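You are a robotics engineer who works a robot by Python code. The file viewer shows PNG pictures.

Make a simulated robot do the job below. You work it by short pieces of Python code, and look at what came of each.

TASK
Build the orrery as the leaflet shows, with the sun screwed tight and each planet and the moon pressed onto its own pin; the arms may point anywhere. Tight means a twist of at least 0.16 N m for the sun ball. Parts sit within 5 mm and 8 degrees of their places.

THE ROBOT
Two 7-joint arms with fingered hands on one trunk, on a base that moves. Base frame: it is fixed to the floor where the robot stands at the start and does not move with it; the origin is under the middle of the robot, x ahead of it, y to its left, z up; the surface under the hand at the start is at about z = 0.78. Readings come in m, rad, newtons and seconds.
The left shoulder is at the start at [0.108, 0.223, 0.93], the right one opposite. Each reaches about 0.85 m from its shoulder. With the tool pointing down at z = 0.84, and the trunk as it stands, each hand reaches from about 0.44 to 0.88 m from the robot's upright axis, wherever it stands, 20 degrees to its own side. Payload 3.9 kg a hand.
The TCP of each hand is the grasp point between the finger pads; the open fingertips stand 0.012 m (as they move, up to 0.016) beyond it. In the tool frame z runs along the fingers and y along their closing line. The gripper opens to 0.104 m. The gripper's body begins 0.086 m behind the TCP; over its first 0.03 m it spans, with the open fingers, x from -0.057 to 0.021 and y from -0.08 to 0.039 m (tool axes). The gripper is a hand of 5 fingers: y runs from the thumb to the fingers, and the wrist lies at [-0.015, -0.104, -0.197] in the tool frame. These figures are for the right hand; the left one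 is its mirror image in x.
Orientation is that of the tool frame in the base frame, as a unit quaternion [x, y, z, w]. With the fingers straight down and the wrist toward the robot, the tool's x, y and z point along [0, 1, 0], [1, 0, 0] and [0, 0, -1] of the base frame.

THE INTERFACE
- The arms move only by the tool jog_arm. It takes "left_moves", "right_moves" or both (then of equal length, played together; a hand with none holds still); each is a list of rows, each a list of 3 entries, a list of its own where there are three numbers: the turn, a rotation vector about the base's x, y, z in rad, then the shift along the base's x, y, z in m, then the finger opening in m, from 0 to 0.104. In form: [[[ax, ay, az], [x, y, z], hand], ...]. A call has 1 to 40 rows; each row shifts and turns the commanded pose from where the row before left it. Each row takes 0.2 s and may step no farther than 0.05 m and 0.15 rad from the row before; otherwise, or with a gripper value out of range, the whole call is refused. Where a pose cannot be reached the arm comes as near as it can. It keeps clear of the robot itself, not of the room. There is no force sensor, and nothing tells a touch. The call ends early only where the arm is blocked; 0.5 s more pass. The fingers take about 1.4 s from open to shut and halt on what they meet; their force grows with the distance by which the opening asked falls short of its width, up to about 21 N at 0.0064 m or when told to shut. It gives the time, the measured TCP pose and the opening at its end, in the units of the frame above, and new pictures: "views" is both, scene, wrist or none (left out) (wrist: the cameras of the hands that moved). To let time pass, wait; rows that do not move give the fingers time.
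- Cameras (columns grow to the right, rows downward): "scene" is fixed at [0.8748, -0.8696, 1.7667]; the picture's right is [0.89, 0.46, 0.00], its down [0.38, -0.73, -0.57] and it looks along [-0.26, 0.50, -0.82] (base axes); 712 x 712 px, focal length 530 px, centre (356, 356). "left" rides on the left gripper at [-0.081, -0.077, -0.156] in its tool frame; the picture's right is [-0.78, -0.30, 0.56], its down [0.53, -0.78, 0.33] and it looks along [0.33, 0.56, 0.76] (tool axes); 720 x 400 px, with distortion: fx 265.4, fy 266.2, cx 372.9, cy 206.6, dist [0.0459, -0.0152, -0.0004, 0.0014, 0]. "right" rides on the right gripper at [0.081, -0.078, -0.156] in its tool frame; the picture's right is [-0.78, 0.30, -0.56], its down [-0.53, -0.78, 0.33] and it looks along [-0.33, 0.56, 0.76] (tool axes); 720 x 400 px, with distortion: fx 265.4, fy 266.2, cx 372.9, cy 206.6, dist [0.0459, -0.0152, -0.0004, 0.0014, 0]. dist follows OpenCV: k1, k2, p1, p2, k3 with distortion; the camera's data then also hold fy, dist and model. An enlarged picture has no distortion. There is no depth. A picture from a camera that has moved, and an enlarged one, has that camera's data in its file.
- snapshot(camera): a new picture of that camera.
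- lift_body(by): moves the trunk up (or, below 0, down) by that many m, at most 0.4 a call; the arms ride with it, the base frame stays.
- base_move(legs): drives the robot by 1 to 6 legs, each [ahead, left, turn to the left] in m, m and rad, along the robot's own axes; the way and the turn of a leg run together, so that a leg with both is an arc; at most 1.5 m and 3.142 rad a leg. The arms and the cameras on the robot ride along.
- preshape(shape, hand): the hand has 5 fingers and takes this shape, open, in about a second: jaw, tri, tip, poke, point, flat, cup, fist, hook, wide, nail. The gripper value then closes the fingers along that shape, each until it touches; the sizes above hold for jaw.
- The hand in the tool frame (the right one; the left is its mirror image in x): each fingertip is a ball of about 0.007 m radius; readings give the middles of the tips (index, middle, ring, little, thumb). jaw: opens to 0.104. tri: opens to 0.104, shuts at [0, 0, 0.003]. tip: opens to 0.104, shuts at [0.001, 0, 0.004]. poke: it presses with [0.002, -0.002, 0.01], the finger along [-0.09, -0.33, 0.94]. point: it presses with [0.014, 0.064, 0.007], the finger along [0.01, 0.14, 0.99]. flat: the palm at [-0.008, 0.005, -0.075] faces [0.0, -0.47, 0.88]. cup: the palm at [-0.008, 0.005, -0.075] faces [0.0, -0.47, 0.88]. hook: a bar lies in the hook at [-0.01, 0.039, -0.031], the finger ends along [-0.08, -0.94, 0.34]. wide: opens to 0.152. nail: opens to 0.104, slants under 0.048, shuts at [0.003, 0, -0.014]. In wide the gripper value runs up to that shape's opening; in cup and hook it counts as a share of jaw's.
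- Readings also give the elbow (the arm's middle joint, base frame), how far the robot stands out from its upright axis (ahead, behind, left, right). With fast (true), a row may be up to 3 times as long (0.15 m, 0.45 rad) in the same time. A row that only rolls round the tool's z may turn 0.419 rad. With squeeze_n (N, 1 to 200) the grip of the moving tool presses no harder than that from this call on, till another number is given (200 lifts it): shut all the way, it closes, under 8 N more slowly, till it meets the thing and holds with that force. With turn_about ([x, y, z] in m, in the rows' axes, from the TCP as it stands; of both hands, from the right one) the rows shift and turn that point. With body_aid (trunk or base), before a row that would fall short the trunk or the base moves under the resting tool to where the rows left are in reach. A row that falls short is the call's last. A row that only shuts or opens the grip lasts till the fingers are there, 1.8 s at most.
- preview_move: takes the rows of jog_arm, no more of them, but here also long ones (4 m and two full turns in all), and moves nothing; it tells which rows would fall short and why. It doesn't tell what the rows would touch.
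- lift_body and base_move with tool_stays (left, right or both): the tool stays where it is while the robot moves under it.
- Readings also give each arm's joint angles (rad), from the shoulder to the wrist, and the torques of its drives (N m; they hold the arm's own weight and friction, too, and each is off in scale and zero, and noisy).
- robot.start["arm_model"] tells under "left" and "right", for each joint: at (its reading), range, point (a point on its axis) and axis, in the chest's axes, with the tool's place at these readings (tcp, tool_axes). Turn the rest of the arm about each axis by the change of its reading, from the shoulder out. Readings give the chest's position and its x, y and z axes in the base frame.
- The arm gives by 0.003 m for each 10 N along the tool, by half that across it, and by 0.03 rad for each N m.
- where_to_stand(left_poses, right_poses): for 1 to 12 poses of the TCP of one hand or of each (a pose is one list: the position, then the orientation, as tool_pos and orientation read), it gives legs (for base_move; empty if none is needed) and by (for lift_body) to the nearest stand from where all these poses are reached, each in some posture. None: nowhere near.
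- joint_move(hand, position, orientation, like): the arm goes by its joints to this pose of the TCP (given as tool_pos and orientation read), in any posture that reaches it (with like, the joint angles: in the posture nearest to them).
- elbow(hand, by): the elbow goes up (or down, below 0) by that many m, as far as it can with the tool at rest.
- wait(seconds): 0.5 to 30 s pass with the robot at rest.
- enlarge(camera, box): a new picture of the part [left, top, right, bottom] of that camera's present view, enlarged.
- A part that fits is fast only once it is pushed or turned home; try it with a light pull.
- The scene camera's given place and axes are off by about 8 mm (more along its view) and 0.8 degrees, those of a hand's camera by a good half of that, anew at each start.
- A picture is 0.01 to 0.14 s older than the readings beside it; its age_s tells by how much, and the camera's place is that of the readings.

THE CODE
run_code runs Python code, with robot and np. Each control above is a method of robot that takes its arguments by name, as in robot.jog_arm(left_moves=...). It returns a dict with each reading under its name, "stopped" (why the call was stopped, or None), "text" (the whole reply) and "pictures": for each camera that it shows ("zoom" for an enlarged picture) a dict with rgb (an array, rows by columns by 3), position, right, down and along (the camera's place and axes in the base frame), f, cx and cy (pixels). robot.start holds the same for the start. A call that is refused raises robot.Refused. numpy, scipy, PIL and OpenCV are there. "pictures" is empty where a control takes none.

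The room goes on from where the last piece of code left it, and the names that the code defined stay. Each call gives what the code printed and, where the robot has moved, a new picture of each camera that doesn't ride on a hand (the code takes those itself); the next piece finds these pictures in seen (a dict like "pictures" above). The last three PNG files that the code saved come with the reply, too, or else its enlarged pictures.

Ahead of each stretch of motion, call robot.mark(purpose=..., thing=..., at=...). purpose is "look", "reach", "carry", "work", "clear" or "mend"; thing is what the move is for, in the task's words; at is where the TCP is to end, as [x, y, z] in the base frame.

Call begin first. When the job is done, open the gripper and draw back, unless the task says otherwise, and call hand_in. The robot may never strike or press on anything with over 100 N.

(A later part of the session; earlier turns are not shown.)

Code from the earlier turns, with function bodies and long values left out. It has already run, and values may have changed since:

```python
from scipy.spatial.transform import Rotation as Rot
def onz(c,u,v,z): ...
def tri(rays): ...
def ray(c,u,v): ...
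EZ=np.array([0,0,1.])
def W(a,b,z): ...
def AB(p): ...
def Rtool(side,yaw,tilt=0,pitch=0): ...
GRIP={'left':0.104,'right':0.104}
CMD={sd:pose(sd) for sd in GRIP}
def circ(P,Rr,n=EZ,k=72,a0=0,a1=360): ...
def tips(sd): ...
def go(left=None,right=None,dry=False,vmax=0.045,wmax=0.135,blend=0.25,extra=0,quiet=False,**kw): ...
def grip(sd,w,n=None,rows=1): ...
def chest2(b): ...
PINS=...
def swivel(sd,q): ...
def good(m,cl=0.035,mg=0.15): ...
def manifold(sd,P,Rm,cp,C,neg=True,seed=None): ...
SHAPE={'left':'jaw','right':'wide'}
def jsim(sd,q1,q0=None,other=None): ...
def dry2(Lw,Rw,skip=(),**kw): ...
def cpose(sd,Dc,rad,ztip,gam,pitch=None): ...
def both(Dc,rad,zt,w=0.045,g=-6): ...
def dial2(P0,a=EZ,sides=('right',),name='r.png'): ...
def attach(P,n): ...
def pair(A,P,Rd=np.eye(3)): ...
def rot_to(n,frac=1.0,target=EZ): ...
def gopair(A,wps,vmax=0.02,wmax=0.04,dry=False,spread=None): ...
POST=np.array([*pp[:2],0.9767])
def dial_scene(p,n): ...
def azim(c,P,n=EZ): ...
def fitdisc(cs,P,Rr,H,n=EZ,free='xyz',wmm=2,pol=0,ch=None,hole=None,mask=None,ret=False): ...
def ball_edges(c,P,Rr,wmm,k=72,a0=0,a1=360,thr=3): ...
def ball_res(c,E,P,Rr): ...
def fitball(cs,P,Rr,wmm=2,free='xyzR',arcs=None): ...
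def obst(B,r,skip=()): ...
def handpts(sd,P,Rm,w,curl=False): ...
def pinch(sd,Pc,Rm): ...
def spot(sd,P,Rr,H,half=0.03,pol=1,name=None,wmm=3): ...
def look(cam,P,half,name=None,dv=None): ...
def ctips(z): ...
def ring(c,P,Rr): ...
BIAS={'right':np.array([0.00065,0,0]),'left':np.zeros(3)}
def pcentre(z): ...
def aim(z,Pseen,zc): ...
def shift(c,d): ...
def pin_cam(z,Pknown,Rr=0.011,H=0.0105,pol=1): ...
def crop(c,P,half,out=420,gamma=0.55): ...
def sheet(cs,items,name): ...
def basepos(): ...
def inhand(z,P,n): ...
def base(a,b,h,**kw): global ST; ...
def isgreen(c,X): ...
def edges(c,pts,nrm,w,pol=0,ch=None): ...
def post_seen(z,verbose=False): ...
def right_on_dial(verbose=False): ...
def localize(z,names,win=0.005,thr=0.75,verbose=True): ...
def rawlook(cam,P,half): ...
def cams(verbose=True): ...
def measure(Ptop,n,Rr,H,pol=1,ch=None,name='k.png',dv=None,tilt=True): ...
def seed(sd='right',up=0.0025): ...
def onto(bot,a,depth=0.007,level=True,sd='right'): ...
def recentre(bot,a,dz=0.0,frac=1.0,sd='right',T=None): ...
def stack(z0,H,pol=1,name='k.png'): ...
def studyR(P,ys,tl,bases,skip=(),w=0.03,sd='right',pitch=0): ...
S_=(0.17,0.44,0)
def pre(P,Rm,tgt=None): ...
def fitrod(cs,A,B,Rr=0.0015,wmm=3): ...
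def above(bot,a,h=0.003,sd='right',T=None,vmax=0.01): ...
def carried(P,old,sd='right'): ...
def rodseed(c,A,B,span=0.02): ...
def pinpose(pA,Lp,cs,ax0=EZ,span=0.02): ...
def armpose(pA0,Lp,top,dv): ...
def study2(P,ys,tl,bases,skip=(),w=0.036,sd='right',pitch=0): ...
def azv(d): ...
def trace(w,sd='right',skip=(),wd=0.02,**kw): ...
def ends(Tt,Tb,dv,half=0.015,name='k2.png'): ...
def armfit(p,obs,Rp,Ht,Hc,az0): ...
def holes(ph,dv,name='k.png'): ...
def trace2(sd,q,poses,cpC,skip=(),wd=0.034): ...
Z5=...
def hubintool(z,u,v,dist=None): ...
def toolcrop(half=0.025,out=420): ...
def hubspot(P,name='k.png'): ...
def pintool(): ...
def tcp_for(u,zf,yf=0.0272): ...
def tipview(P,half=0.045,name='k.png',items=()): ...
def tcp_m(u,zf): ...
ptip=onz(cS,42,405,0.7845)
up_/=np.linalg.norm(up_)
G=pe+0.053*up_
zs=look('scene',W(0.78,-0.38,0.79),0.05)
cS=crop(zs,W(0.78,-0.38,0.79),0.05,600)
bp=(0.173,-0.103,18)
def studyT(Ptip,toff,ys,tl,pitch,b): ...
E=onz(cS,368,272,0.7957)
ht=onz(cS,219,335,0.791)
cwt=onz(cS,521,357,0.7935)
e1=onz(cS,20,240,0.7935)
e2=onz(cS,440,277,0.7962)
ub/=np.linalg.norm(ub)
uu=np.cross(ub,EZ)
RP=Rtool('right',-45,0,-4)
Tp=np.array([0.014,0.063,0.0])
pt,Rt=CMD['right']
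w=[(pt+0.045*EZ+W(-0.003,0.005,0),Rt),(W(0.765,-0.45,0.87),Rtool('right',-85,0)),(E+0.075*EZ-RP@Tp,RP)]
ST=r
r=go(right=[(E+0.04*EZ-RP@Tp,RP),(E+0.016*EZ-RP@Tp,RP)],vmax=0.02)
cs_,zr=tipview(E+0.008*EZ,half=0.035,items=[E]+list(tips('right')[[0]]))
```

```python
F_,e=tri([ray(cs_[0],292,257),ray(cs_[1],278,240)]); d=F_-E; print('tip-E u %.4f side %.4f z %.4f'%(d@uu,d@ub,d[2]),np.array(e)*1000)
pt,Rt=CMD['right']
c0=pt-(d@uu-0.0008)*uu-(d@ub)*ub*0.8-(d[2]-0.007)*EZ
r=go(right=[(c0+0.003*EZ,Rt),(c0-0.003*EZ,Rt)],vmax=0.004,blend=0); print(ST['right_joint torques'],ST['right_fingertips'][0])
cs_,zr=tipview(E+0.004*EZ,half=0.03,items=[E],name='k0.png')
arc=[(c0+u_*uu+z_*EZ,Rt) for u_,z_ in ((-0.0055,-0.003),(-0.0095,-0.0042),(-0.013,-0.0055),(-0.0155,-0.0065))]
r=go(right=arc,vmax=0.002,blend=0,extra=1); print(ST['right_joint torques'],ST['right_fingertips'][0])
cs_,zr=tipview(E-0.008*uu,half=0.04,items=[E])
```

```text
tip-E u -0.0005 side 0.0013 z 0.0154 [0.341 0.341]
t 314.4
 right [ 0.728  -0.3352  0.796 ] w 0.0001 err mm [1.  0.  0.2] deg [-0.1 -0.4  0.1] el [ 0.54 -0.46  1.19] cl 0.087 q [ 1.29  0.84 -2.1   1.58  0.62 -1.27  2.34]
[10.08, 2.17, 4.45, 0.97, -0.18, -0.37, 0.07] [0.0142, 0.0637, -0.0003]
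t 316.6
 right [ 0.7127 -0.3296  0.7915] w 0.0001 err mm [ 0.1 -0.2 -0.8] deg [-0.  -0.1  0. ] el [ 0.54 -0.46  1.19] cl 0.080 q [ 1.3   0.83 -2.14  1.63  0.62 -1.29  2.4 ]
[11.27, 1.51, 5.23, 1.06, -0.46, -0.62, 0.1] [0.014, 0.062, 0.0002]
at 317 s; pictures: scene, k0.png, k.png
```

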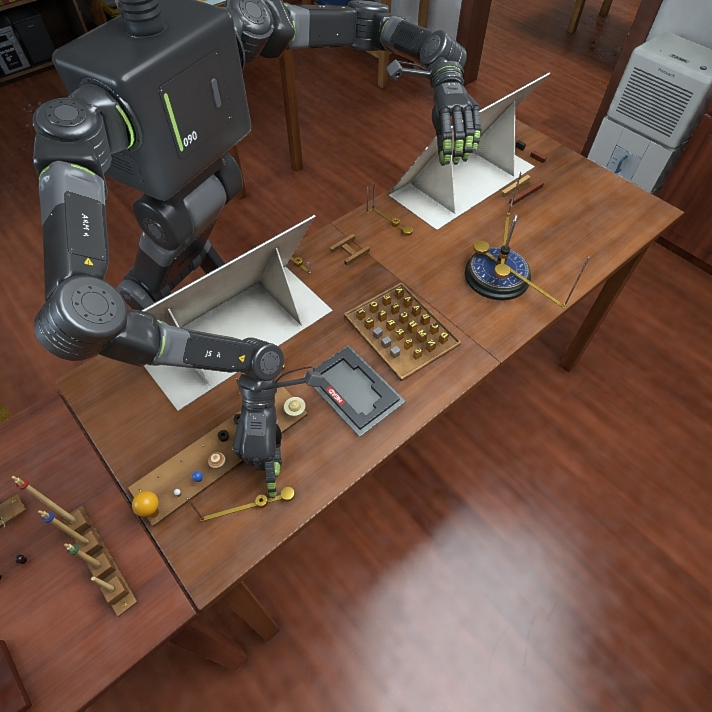

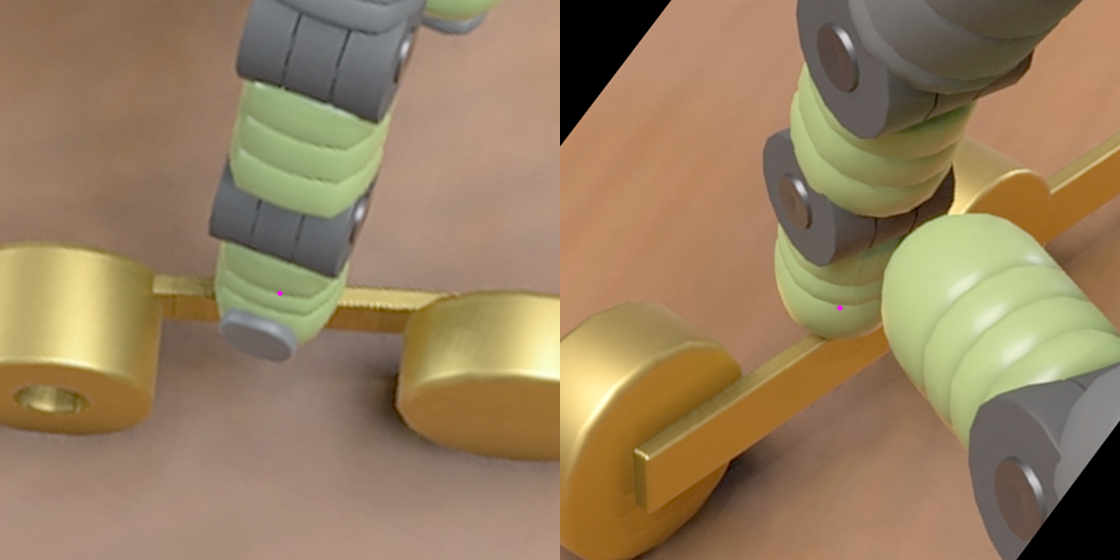

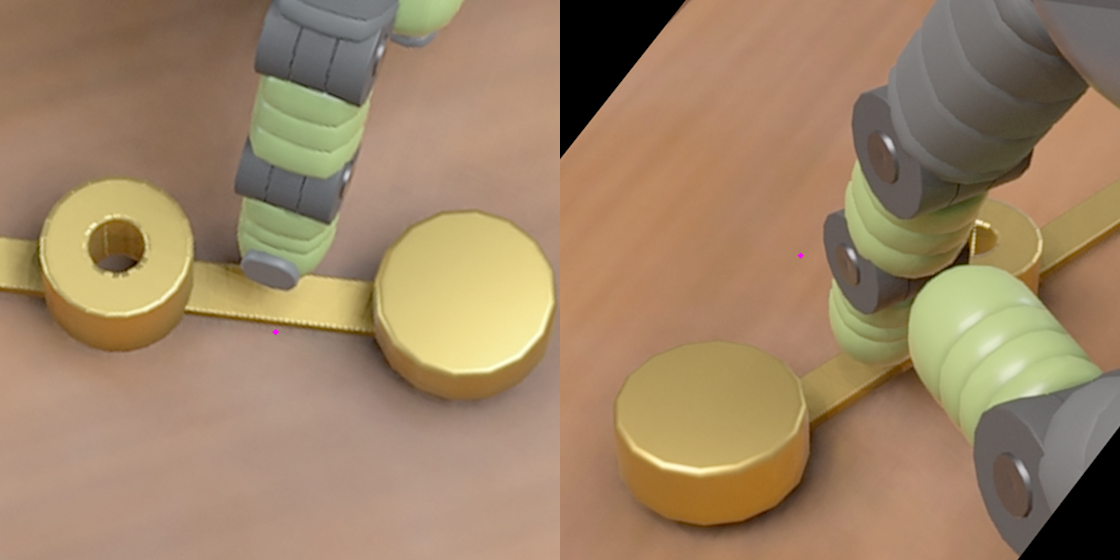

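```python
hs=onz(cs_[0],117,244,0.7938); cwc=onz(cs_[0],464,291,0.793); d=AB(cwc-hs); azc=np.degrees(np.arctan2(d[1],d[0])); print(AB(hs),azc)
PINS['marspin']=(np.array([*(hs-0.113*azv(azc))[:2],0.78]),0.892,0.003)
_hp=handpts
def handpts(sd,P,Rm,w,curl=False):
    if SHAPE[sd]!='tri': return _hp(sd,P,Rm,w,curl)
    B_,r_=_hp(sd,P,Rm,w,True); sg=1 if sd=='right' else -1; ex=Rm[:,0]*sg
    sh=np.array([0.0076,0.007,0.007,0.006,0.005,0.003,0.0])[:,None]
    return np.vstack([B_[:7]+sh*ex,B_[:7]+(sh-0.0175)*ex,B_[12:]]),np.concatenate([r_[:7],r_[:7],r_[12:]])
RM=Rtool('right',azc-90,3,-1.5); TT=np.array([-0.0005,0.0,0.0035])
PgM=np.array([*hs[:2],0.7900])-RM@TT
robot.mark(purpose='reach',thing='Mars arm',at=[float(x) for x in PgM])
pt,Rt=CMD['right']
r=go(right=[(pt+0.025*EZ,Rt),(PgM+0.07*EZ+W(-0.01,0.012,0),Rtool('right',azc-98,2,-2))],vmax=0.03)
r=robot.preshape(shape='tri',hand='right'); ST=r; SHAPE['right']='tri'; GRIP['right']=0.104; print(r['right_width'],r['right_fingertips'])
dry2(None,[(PgM+0.022*EZ,RM,0.04),(PgM,RM,0.034)])
r=go(right=[(PgM+0.045*EZ,RM,0.07),(PgM+0.022*EZ,RM,0.036)],vmax=0.008,extra=2)
print(np.array(ST['right_fingertips'])[[0,1,4]])
ps,z=hubspot(hs)
```

```text
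[ 0.7601 -0.3856  0.7938] 64.36461798009105
t 318.0
 right [ 0.7504 -0.3737  0.863 ] w 0.0001 err mm [ 0.3 -0.4 -0.5] deg [0.2 0.3 0. ] el [ 0.5  -0.52  1.24] cl 0.112 q [ 1.49  1.08 -2.14  1.71  0.63 -1.08  2.04]
0.0975 [[0.0085, 0.0584, 0.0029], [-0.0094, 0.0556, 0.0042], [-0.025, -0.0084, -0.0575], [-0.0373, -0.0088, -0.0632], [0.0019, -0.0518, 0.005]]
right 2 ok True armcl 0.092 hand 0.047 marspin@1 margin 0.40 end q [ 1.33  1.01 -2.17  1.51  0.49 -0.81  2.07] sw 19
hand to hand 0.499
t 322.0
 right [ 0.7592 -0.3847  0.8155] w 0.0368 err mm [-0.9  0.6 -0. ] deg [-0.1 -0.1 -0.2] el [ 0.5  -0.52  1.22] cl 0.096 q [ 1.37  1.06 -2.14  1.58  0.51 -0.86  2.01]
[[ 0.0086  0.025   0.0039]
 [-0.0087  0.0252  0.0046]
 [ 0.0004 -0.0262  0.0029]]
hub [ 0.7587 -0.3865  0.7938] off x -4.03 y 1.66 z -19.19 mm res 0.12 tips z [0.8134 0.8125]
at 322 s; pictures: scene, k.png
```

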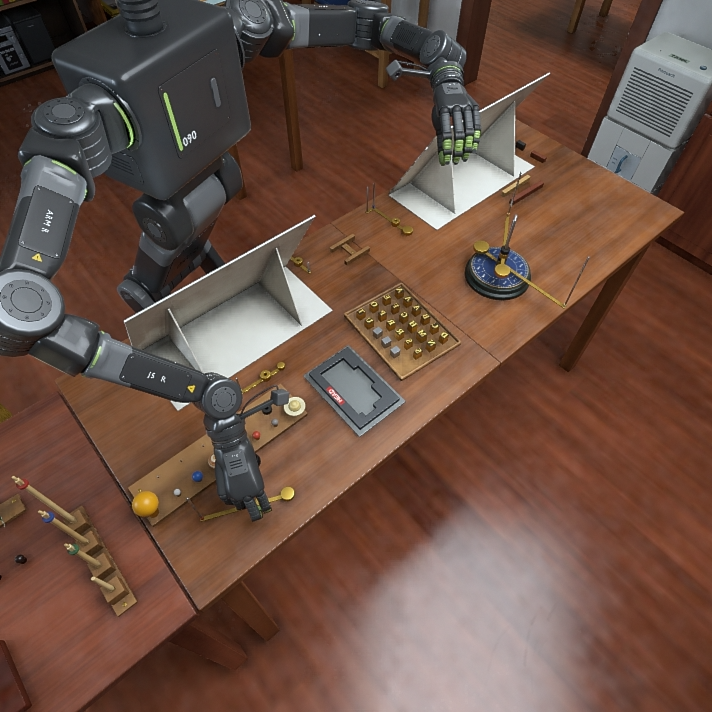

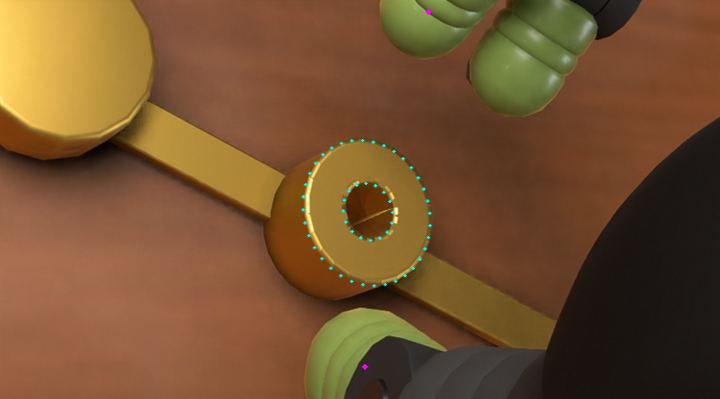

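```python
_pc=pcentre; print(BIAS)
def pcentre(z):
    sd=z['cam']
    if SHAPE[sd]!='tri': return _pc(z)
    return z['tool'][0]+z['tool'][1]@(np.array([-0.0003,0.0003,0.0037])+BIAS[sd])
tg=aim(z,ps,0.7899); pt,Rt=CMD['right']; d=tg-pt; tg=pt+d*[0.75,0.75,1]; print(AB(d))
r=go(right=[(tg+0.009*EZ,Rt,0.034),(tg,Rt,0.031)],vmax=0.008,blend=0)
ps,z=hubspot(ps); print(np.array(ST['right_fingertips'])[[0,1,4]],ctips(z)[[0,1,4],2],tips('right')[[0,1,4],2])
```

```text
{'right': array([0.0006, 0.    , 0.    ]), 'left': array([0., 0., 0.])}
[ 0.0006 -0.0019 -0.0222]
t 323.3
 right [ 0.7606 -0.3873  0.7935] w 0.0305 err mm [ 0.3 -0.7  0.2] deg [-0.1 -0.1 -0.1] el [ 0.5  -0.51  1.2 ] cl 0.091 q [ 1.31  1.02 -2.13  1.51  0.48 -0.83  2.05]
hub [ 0.7604 -0.3862  0.7938] off x -0.52 y -0.74 z 4.71 mm res 0.09 tips z [0.7897 0.7888]
[[ 0.0093  0.0221  0.0042]
 [-0.0092  0.0224  0.0038]
 [-0.0003 -0.0228  0.0033]] [0.7897 0.7892 0.7888] [0.7904 0.7899 0.7895]
at 323 s; pictures: scene, k.png
```

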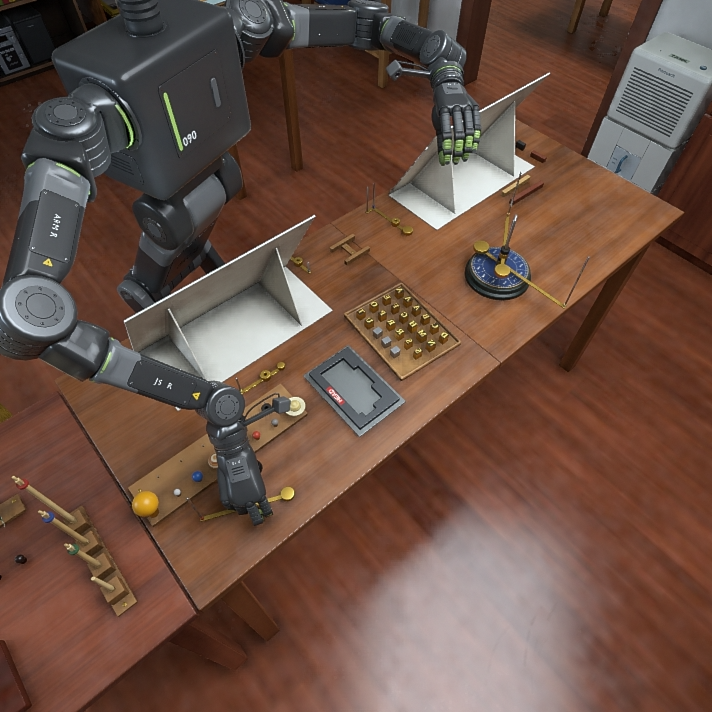

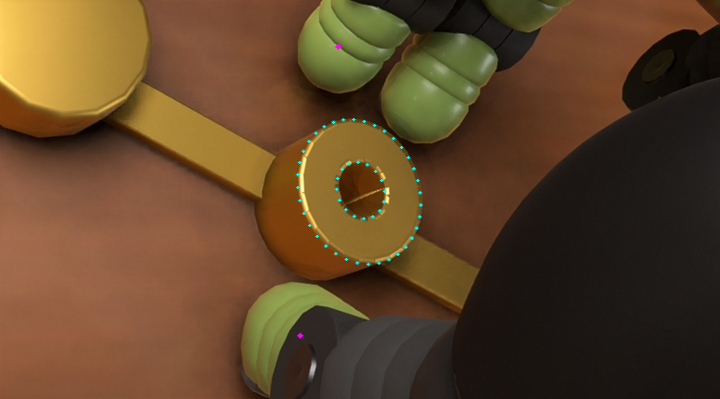

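```python
grip('right',0.0,12)
T_=np.array(ST['right_fingertips'])[[0,1,4]]; print(T_, 'sep',np.linalg.norm(T_[:2].mean(0)-T_[2]))
ps2,z=hubspot(ps); ca=toolcrop(0.03); sheet([ca],[],'k2.png')
hc_=z['tool'][1].T@(ps2-z['tool'][0]); print(hc_,[round(float(np.linalg.norm((t_-hc_)[:2])),4) for t_ in T_])
```

```text
t 324.8
 right [ 0.7596 -0.386   0.7919] w 0.0142 err mm [-0.7  0.6 -1.4] deg [-0.1 -0.1 -0.1] el [ 0.5  -0.51  1.2 ] cl 0.090 q [ 1.3   1.03 -2.13  1.52  0.48 -0.83  2.05]
[[ 0.0076  0.0135  0.0041]
 [-0.0101  0.0141  0.0043]
 [ 0.0002 -0.0143  0.0034]] sep 0.028148756633286667
hub [ 0.7593 -0.3873  0.7938] off x -0.91 y -0.12 z 5.09 mm res 0.11 tips z [0.789  0.7886]
[-0.0003  0.0003 -0.0014] [0.0154, 0.0169, 0.0146]
at 325 s; pictures: scene, k.png, k2.png
```

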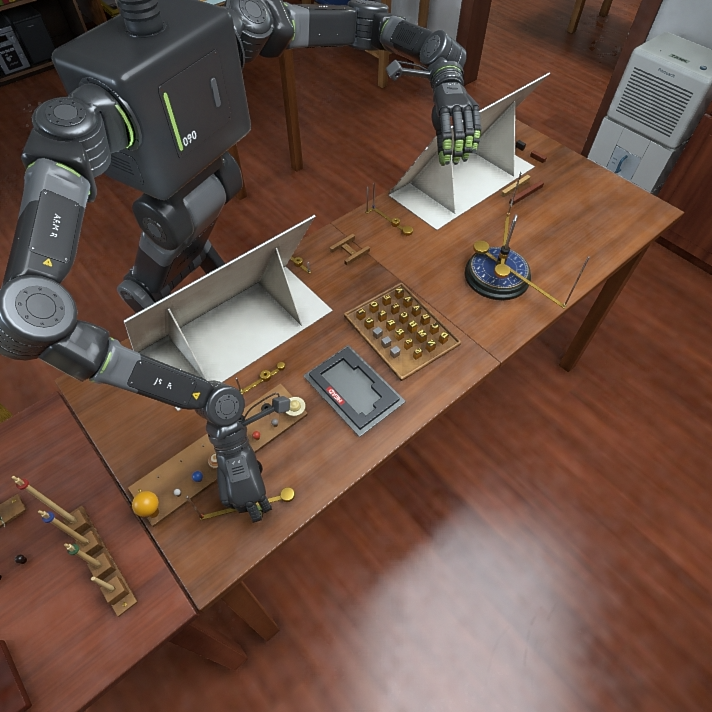

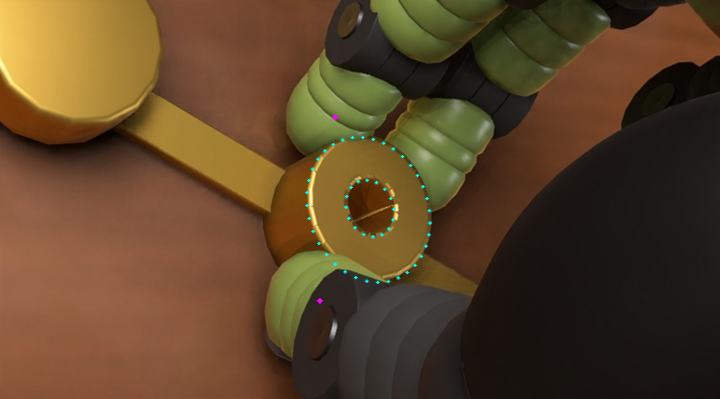

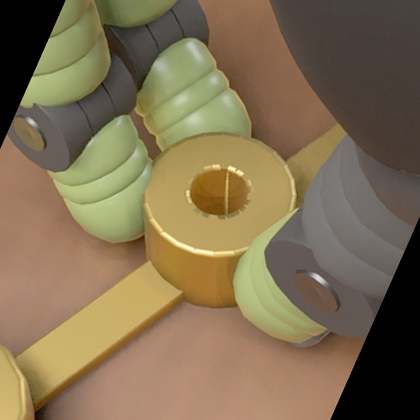

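```python
offM=hc_.copy()
robot.mark(purpose='carry',thing='Mars arm',at=[float(x) for x in POST+0.02*EZ])
old=CMD['right']; pt,Rt=old
r=go(right=[(pt+0.008*EZ,Rt)],vmax=0.003,blend=0); cb=toolcrop(0.03)
pm=ps2-0.113*azv(azc)+0.05*EZ; z1=crop(look('scene',pm,0.1),pm,0.08)
r=go(right=[(pt+0.016*EZ,Rt)],vmax=0.001,blend=0); cc_=toolcrop(0.03); z2=crop(look('scene',pm,0.1),pm+0.008*EZ,0.08)
print(np.array(ST['right_fingertips'])[[0,1,4]])
sheet([ca,cb,cc_],[],'k.png'); sheet([z1,z2],[],'k2.png')
```

```text
t 325.9
 right [ 0.7616 -0.387   0.8015] w 0.0130 err mm [ 1.3 -0.4  0.2] deg [-0.3 -0.1 -0.2] el [ 0.5  -0.52  1.21] cl 0.092 q [ 1.32  1.04 -2.12  1.54  0.49 -0.84  2.03]
t 328.2
 right [ 0.7602 -0.3855  0.8097] w 0.0130 err mm [-0.1  1.1  0.4] deg [-0.3  0.  -0.2] el [ 0.5  -0.52  1.21] cl 0.094 q [ 1.34  1.06 -2.12  1.56  0.5  -0.86  2.02]
[[ 0.0098  0.013   0.004 ]
 [-0.0094  0.0136  0.0045]
 [ 0.0002 -0.0143  0.0034]]
at 328 s; pictures: scene, k.png, k2.png
```

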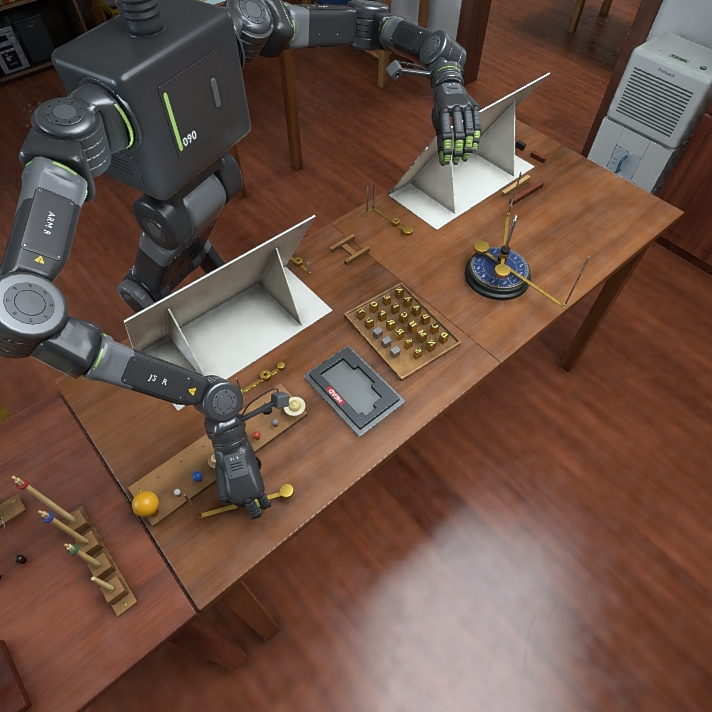

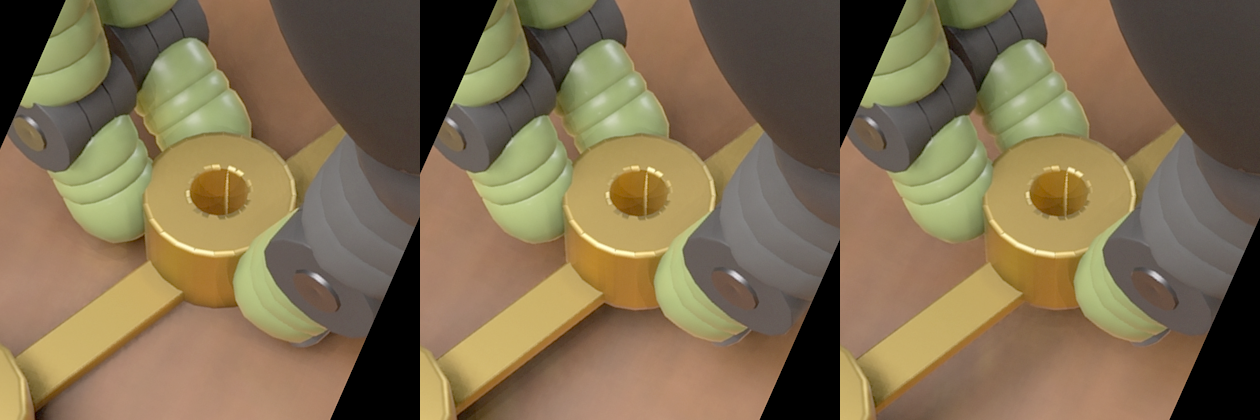

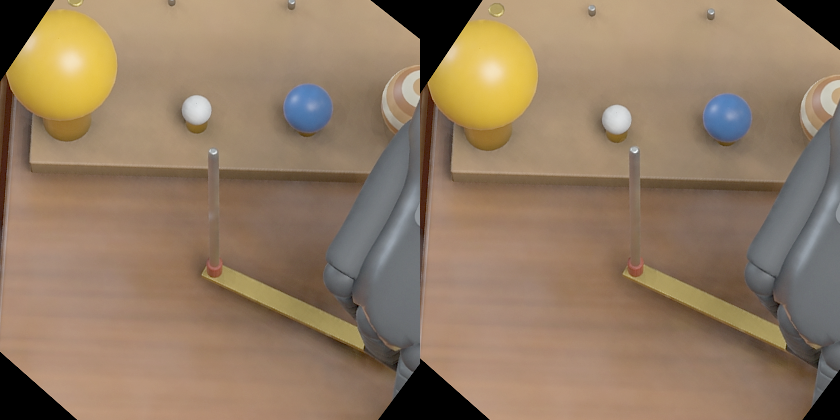

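```python
PINS.pop('marspin',None)
pt,Rt=CMD['right']; Rs_=Rot.from_rotvec(EZ*np.radians(45-(azc-90))).as_matrix()@Rt
Pp,Rp=pre(POST+0.046*EZ-Rs_@offM,Rs_,S_); print(AB(Pp))
w=[(pt+W(0.0,0.005,0.07),Rt),(W(0.73,-0.24,0.98),Rtool('right',10,3,-1.5)),(Pp,Rp)]
trace(w,wmax=0.11,vmax=0.04); dry2(None,w)
```

```text
[0.667  0.0169 1.0213]
[ 0.76  -0.386  0.838] True [ 1.41  1.1  -2.12  1.62  0.55 -0.89  1.95] [ 0.49 -0.53  1.23] 0.104@13 0.080 Bjupiter
[ 0.76  -0.382  0.878] True [ 1.5   1.15 -2.11  1.71  0.62 -0.96  1.86] [ 0.48 -0.54  1.24] 0.117@14 0.096 Bjupiter
[ 0.759 -0.371  0.905] True [ 1.57  1.2  -2.11  1.77  0.65 -0.93  1.73] [ 0.47 -0.55  1.25] 0.125@14 0.113 Bjupiter
[ 0.754 -0.348  0.928] True [ 1.63  1.21 -2.1   1.83  0.69 -0.92  1.61] [ 0.47 -0.56  1.26] 0.133@14 0.131 Bvenus
[ 0.747 -0.317  0.948] True [ 1.67  1.2  -2.09  1.88  0.73 -0.92  1.52] [ 0.47 -0.55  1.27] 0.141@14 0.146 Bmars
[ 0.74  -0.284  0.964] True [ 1.71  1.17 -2.08  1.93  0.77 -0.91  1.44] [ 0.48 -0.55  1.27] 0.150@14 0.158 Bsaturn
[ 0.732 -0.251  0.977] True [ 1.73  1.13 -2.08  1.95  0.81 -0.89  1.37] [ 0.49 -0.54  1.28] 0.159@14 0.157 Bsaturn
[ 0.726 -0.221  0.985] True [ 1.75  1.09 -2.07  1.96  0.85 -0.86  1.29] [ 0.5  -0.53  1.28] 0.166@14 0.160 Bsaturn
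[ 0.719 -0.191  0.993] True [ 1.77  1.03 -2.07  1.96  0.9  -0.82  1.21] [ 0.51 -0.51  1.29] 0.170@27 0.167 Bsaturn
[ 0.711 -0.16   1.001] True [ 1.78  0.97 -2.06  1.95  0.96 -0.78  1.13] [ 0.52 -0.5   1.29] 0.166@27 0.169 leaf
[ 0.704 -0.128  1.007] True [ 1.79  0.91 -2.06  1.93  1.03 -0.74  1.04] [ 0.53 -0.48  1.3 ] 0.163@27 0.166 leaf
[ 0.696 -0.096  1.013] True [ 1.8   0.83 -2.05  1.89  1.1  -0.7   0.94] [ 0.54 -0.46  1.31] 0.161@27 0.163 leaf
[ 0.687 -0.062  1.017] True [ 1.8   0.75 -2.04  1.85  1.19 -0.65  0.82] [ 0.55 -0.43  1.31] 0.159@27 0.161 leaf
[ 0.678 -0.027  1.02 ] True [ 1.8   0.66 -2.04  1.79  1.3  -0.61  0.69] [ 0.56 -0.41  1.31] 0.158@27 0.159 leaf
[0.671 0.001 1.021] True [ 1.79  0.59 -2.02  1.73  1.4  -0.59  0.56] [ 0.57 -0.38  1.32] 0.156@27 0.158 leaf
[0.667 0.017 1.021] True [ 1.78  0.55 -2.01  1.7   1.46 -0.58  0.48] [ 0.57 -0.37  1.31] 0.155@27 0.157 leaf
right 14 ok True armcl 0.105 hand 0.088 Bjupiter@0 margin 0.45 end q [ 1.78  0.55 -2.01  1.7   1.46 -0.58  0.48] sw 22
hand to hand 0.181
at 328 s; pictures: none, as the robot has not moved
```

```python
r=go(right=w,wmax=0.11,vmax=0.04)
ce=toolcrop(0.03); sheet([cc_,ce],[],'k0.png')
if ST['right_width']>0.008:
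    base(*S_)
    top=CMD['right'][0]+CMD['right'][1]@offM; print(AB(top-POST))
    dv=cams(); c1,c2=holes(top,dv)
    Tt=top+0.113*azv(-45)+0.097*EZ; Tb=top+0.113*azv(-45)-0.0037*EZ
    cs,cc=ends(Tt,Tb,dv,half=0.02)
```

```text
t 332.7
 right [0.6684 0.0167 1.0204] w 0.0129 err mm [ 1.4 -0.2 -0.9] deg [ 0.3  0.2 -0.1] el [ 0.57 -0.37  1.31] cl 0.156 q [ 1.78  0.56 -2.    1.7   1.45 -0.59  0.48]
t 336.5 None base [0.1725 0.4372] h -0.2 [('left', [0.671, 0.634, 1.146]), ('right', [0.679, 0.397, 1.021])]
[ 0.0026 -0.0039  0.0459]
  right: 7 marks res 0.01 mm dv [-0.4  0.5  0.8 -0.1  0.4  1. ]
  left: 6 marks res 0.01 mm dv [-0.1  0.4  1.   0.1  0.3 -0.3]
at 337 s; pictures: scene, k0.png, k.png, k2.png
```

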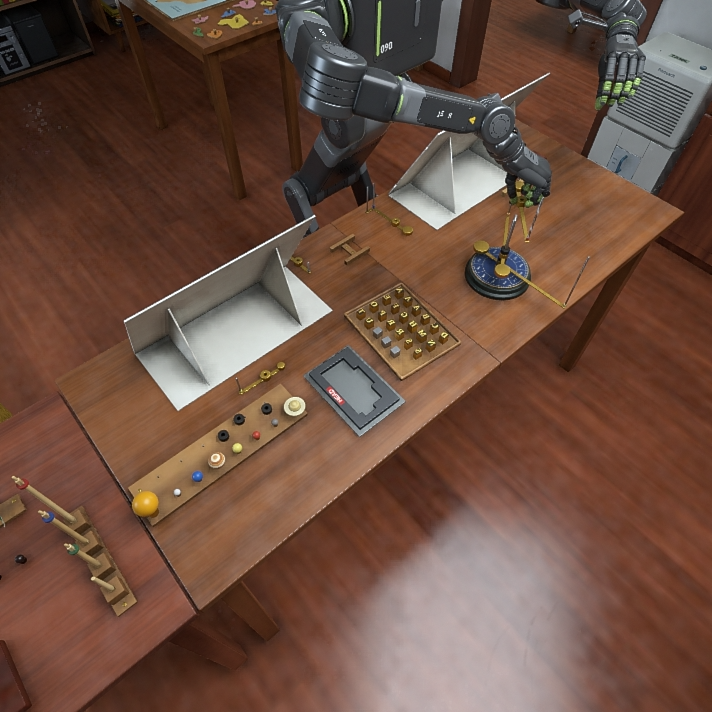

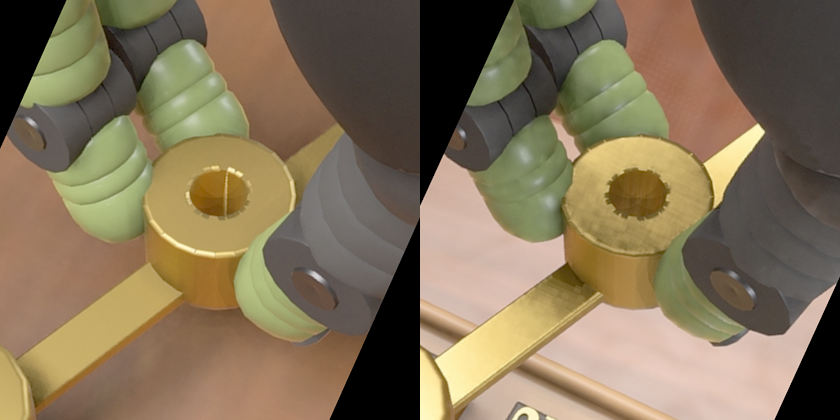

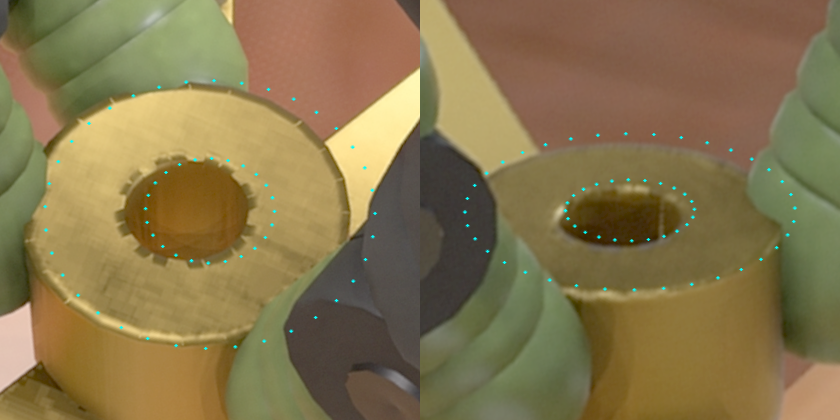

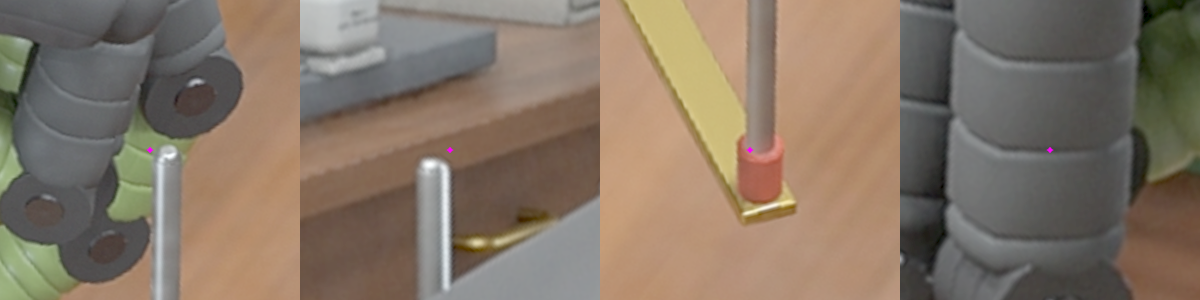

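```python
ph,e=tri([ray(c1,187,211),ray(c2,201,216)]); print(AB(ph),np.array(e)*1000)
T1,e=tri([ray(cc[0],168,154),ray(cc[1],134,165)]); print(AB(T1-ph),np.array(e)*1000)
Tt,Tb,ax=armfit(ph,[('t',cc[0],168,154),('t',cc[1],134,165),('c',cc[2],161,146)],0.1135,0.0967,-0.0037,-45)
bot=ph-0.0138*ax; print(AB(bot-POST)*1000)
old=CMD['right']; above(bot,ax,0.003)
dv=cams(); ph=carried(ph,old); Tt,Tb=carried(Tt,old),carried(Tb,old)
c1,c2=holes(ph,dv); cs,cc=ends(Tt,Tb,dv)
```

```text
[0.6797 0.3988 1.0228] [0.0723 0.0723]
[ 0.0815 -0.0792  0.0949] [0.286 0.286]
  axis [ 0.0101 -0.0059  0.9999] az -44.4 res 0.67
[ 2.2672 -2.2827 32.2887]
t 337.6
 right [0.678  0.399  0.9909] w 0.0129 err mm [ 0.9 -0.7 -1. ] deg [-0.1  0.2  0.1] el [0.47 0.06 1.3 ] cl 0.153 q [ 1.72  0.54 -2.01  1.7   1.34 -0.56  0.55]
  right: 7 marks res 0.01 mm dv [-0.4 -0.6  0.2 -1.5  0.6  0.3]
  left: 6 marks res 0.02 mm dv [-0.6  0.  -0.3  0.4  0.1  0. ]
at 338 s; pictures: scene, k.png, k2.png
```

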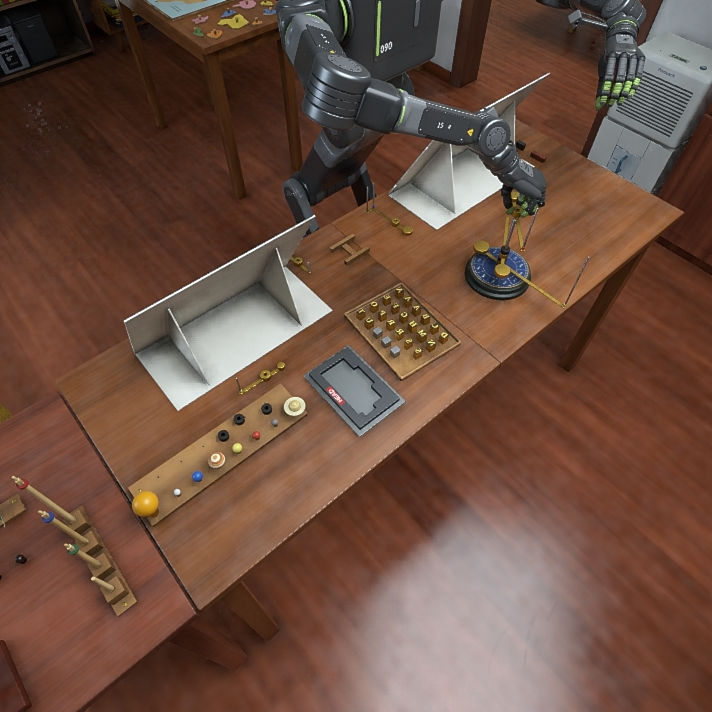

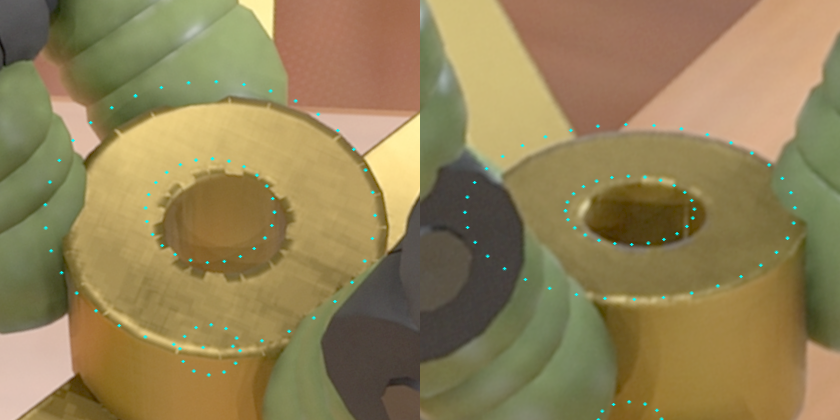

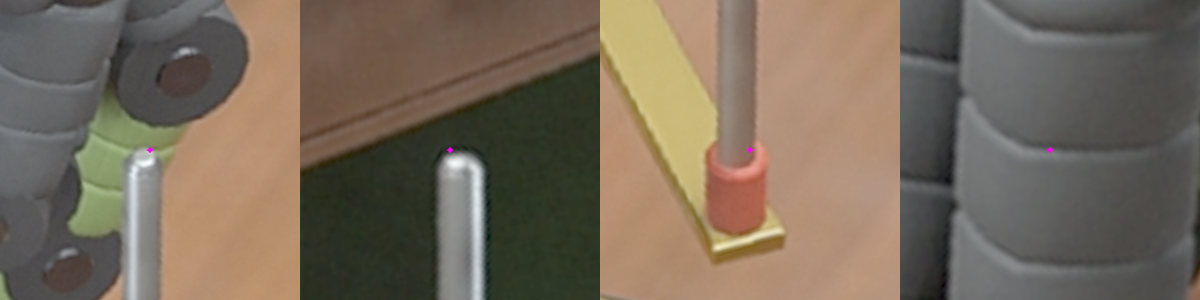

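```python
ph,e=tri([ray(c1,224,223),ray(c2,224,213)]); print(AB(ph),np.array(e)*1000)
Tt,Tb,ax=armfit(ph,[('t',cc[0],144,158),('t',cc[1],162,161),('c',cc[2],137,157)],0.1135,0.0962,-0.0037,-45)
bot=ph-0.0138*ax; print(AB(bot-POST)*1000)
if np.linalg.norm((bot-POST)[:2])<0.002:
    old=CMD['right']; h=bot[2]-POST[2]
    go(right=[recentre(bot,EZ,dz=-0.001),recentre(bot,EZ,dz=-(h+0.009))],vmax=0.004,blend=0)
    dv=cams(); ph=carried(ph,old); Tt,Tb=carried(Tt,old),carried(Tb,old)
    c1,c2=holes(ph,dv); cs,cc=ends(Tt,Tb,dv)
```

```text
[0.6768 0.4002 0.9928] [0.0147 0.0147]
  axis [0.0019 0.0047 1.    ] az -44.6 res 0.34
[-0.602  -1.0561  2.3404]
t 338.7
 right [0.677  0.4006 0.9801] w 0.0129 err mm [-0.7 -0.2 -0.4] deg [-0.1  0.2  0.1] el [0.47 0.06 1.29] cl 0.146 q [ 1.7   0.53 -2.02  1.69  1.31 -0.55  0.57]
  right: 7 marks res 0.02 mm dv [ 0.5 -0.4 -1.5 -0.3 -0.1  0.9]
  left: 6 marks res 0.02 mm dv [-0.6 -0.1 -0.2  0.4  0.   0. ]
at 339 s; pictures: scene, k.png, k2.png
```

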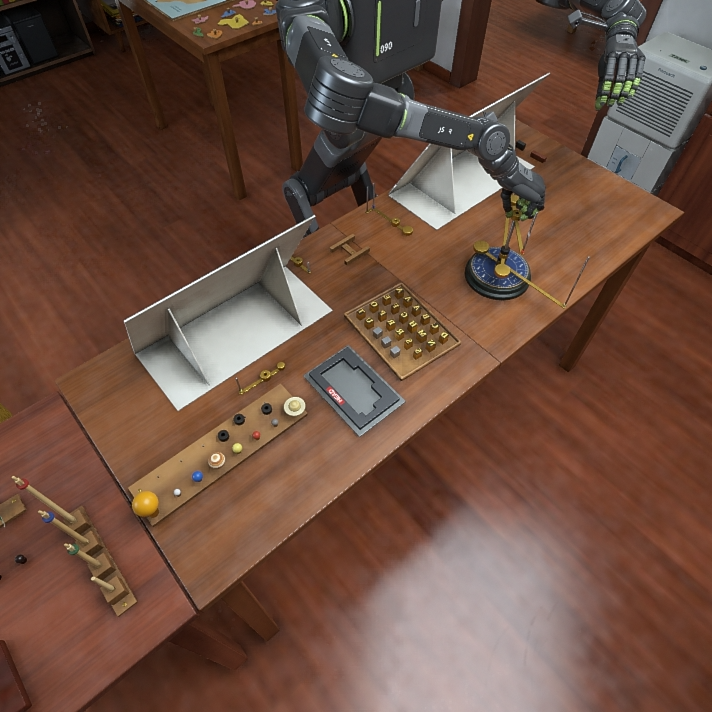

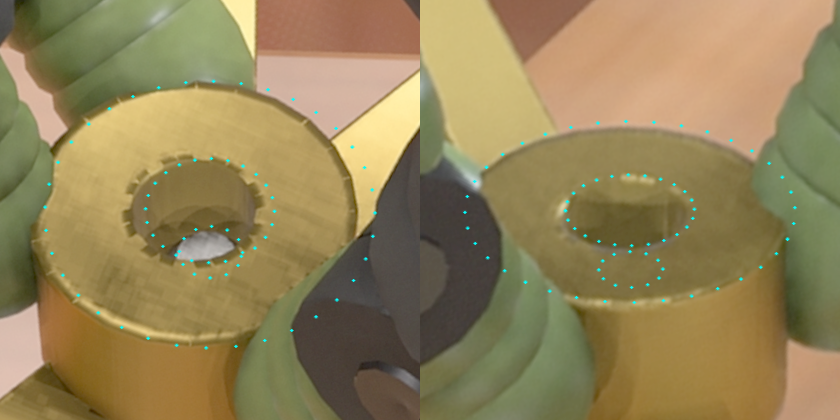

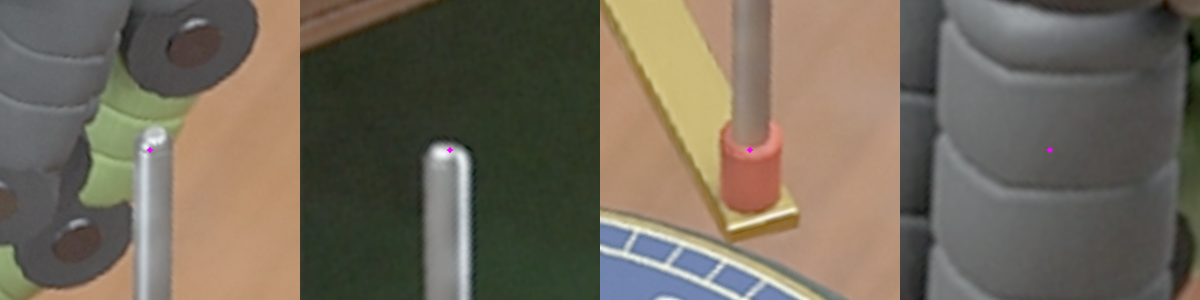

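```python
ph,e=tri([ray(c1,193,211),ray(c2,204,213)]); print(AB(ph),np.array(e)*1000)
Tt,Tb,ax=armfit(ph,[('t',cc[0],154,136),('t',cc[1],147,152),('c',cc[2],151,138)],0.1135,0.0962,-0.0037,-45)
bot=ph-0.0138*ax; print(AB(bot-POST)*1000)
old=CMD['right']; b2_=bot+0.2*(POST-bot)*[1,1,0]
go(right=[recentre(b2_,EZ,dz=-0.0015),recentre(b2_,EZ,dz=-0.018)],vmax=0.004,blend=0)
dv=cams(); ph=carried(ph,old); Tt,Tb=carried(Tt,old),carried(Tb,old)
c1,c2=holes(ph,dv); cs,cc=ends(Tt,Tb,dv)
```

```text
[0.6771 0.4023 0.9818] [0.1082 0.1082]
  axis [0.0023 0.0071 1.    ] az -44.6 res 0.36
[-0.2689  1.0574 -8.6577]
t 340.4
 right [0.6794 0.3995 0.9628] w 0.0126 err mm [ 1.5 -0.5  0.3] deg [-0.1  0.2  0.1] el [0.48 0.07 1.28] cl 0.136 q [ 1.68  0.51 -2.06  1.67  1.28 -0.5   0.6 ]
  right: 6 marks res 0.01 mm dv [ 0.2  0.1 -0.1 -0.  -0.1  0.1]
  left: 6 marks res 0.02 mm dv [-0.8 -1.5  1.1 -1.   1.2 -0.1]
at 340 s; pictures: scene, k.png, k2.png
```

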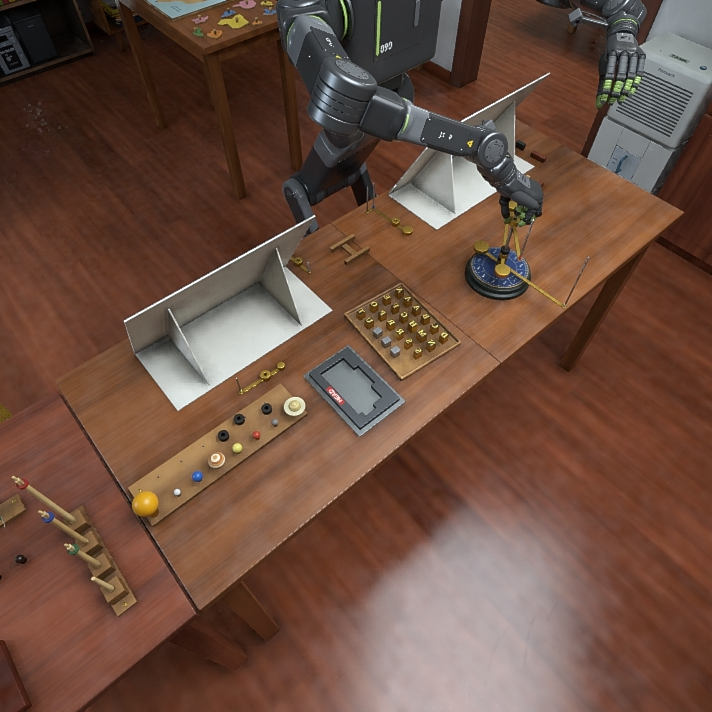

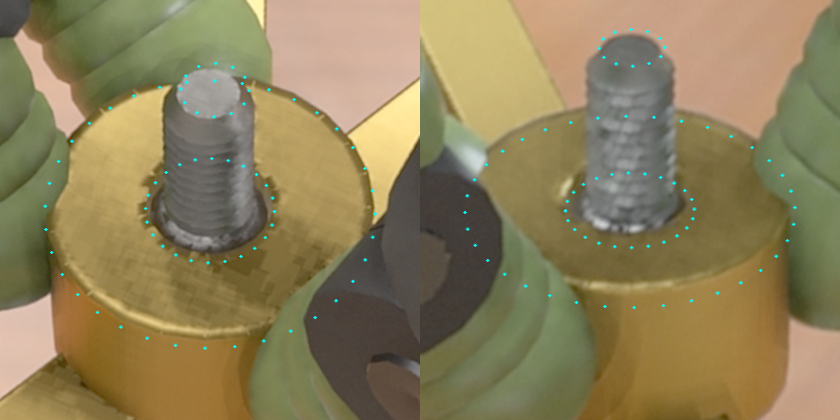

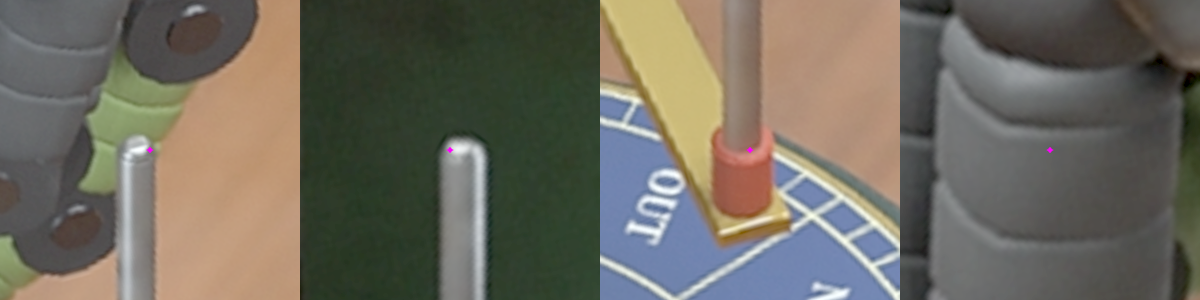

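```python
old=CMD['right']; pt,Rt=old
tg=pt.copy(); tg[2]=0.9045; tg+=W(-0.0002,0,0)
go(right=[(tg,Rt)],vmax=0.013,blend=0)
ph=carried(ph,old); dv=cams()
zl=look('left',ph+0.02*EZ,0.07,dv=dv[1]); zs=look('scene',ph,0.06); zr=look('right',ph+0.02*EZ,0.06,dv=dv[0])
sheet([crop(zl,ph+0.025*EZ,0.06),crop(zs,ph+0.01*EZ,0.06),crop(zr,ph+0.02*EZ,0.05)],[circ(ph,0.011,k=20),circ(np.array([*POST[:2],Z5]),0.011,k=20),POST],'k.png'); print(ph[2]-0.0138-Z5)
```

```text
t 342.0
 right [0.6784 0.3992 0.9047] w 0.0126 err mm [ 0.7 -0.8  0.2] deg [0.  0.3 0.1] el [0.48 0.07 1.25] cl 0.116 q [ 1.55  0.49 -2.06  1.59  1.15 -0.45  0.64]
  right: 4 marks res 0.01 mm dv [-0.3 -0.1 -0.3 -0.1  0.4 -0.9]
  left: 5 marks res 0.01 mm dv [-0.4  0.4  1.2  0.1  0.6 -0.1]
0.016243741815579416
at 342 s; pictures: scene, k.png
```

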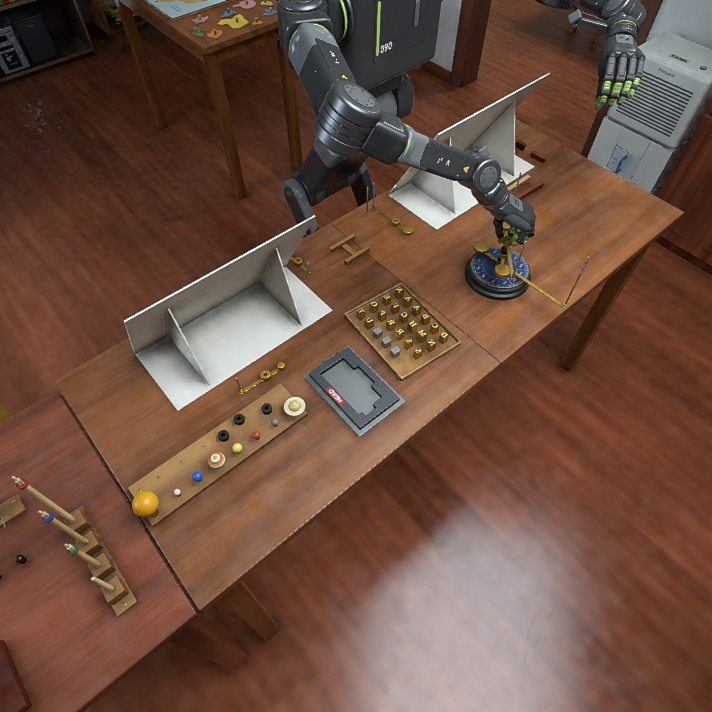

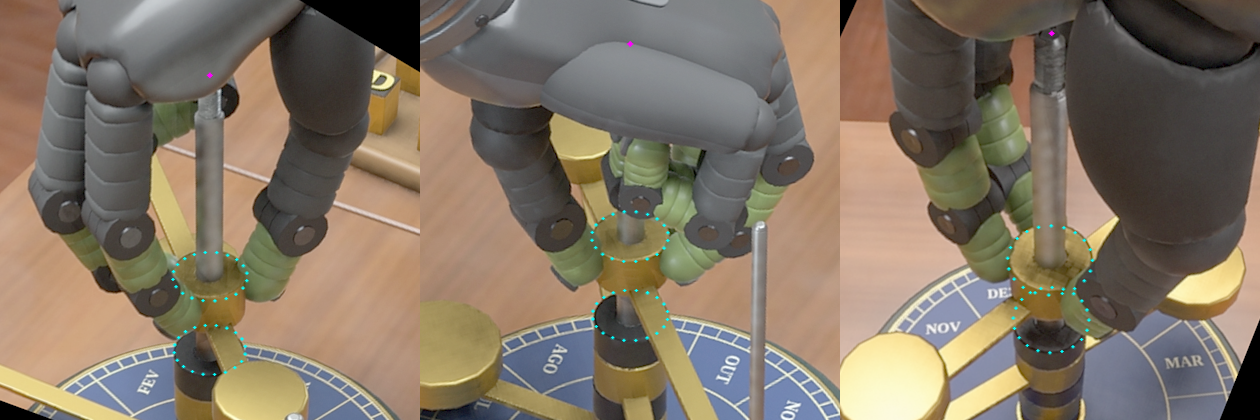

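```python
pt,Rt=CMD['right']
robot.mark(purpose='clear',thing='Mars arm',at=[float(x) for x in pt+0.11*EZ])
r=go(right=[(pt-0.002*EZ,Rt,0.0)],vmax=0.004,blend=0)
grip('right',0.032)
P0=np.array([*POST[:2],Z5+0.0136]); dv=cams()
zl=look('left',P0,0.05,dv=dv[1]); zs=look('scene',P0,0.05)
sheet([crop(zl,P0,0.04),crop(zs,P0,0.04)],[circ(P0,0.011,k=20)],'k.png')
print(np.array(ST['right_fingertips'])[[0,1,4]])
```

```text
t 342.4
 right [0.6797 0.3994 0.9036] w 0.0126 err mm [ 2.  -0.6  1.1] deg [ 0.   0.4 -0.2] el [0.48 0.07 1.25] cl 0.115 q [ 1.54  0.48 -2.06  1.58  1.14 -0.44  0.64]
t 344.0
 right [0.6783 0.398  0.9035] w 0.0311 err mm [ 0.6 -2.   1. ] deg [ 0.   0.4 -0.2] el [0.48 0.07 1.25] cl 0.115 q [ 1.54  0.49 -2.06  1.59  1.14 -0.44  0.64]
  right: 6 marks res 0.02 mm dv [ 0.6  0.5  0.6 -0.  -0.7  0.9]
  left: 6 marks res 0.01 mm dv [-0.4  0.4  1.2  0.1  0.5 -0. ]
[[ 0.0092  0.0228  0.0039]
 [-0.0092  0.0234  0.0039]
 [ 0.0005 -0.0243  0.0026]]
at 344 s; pictures: scene, k.png
```

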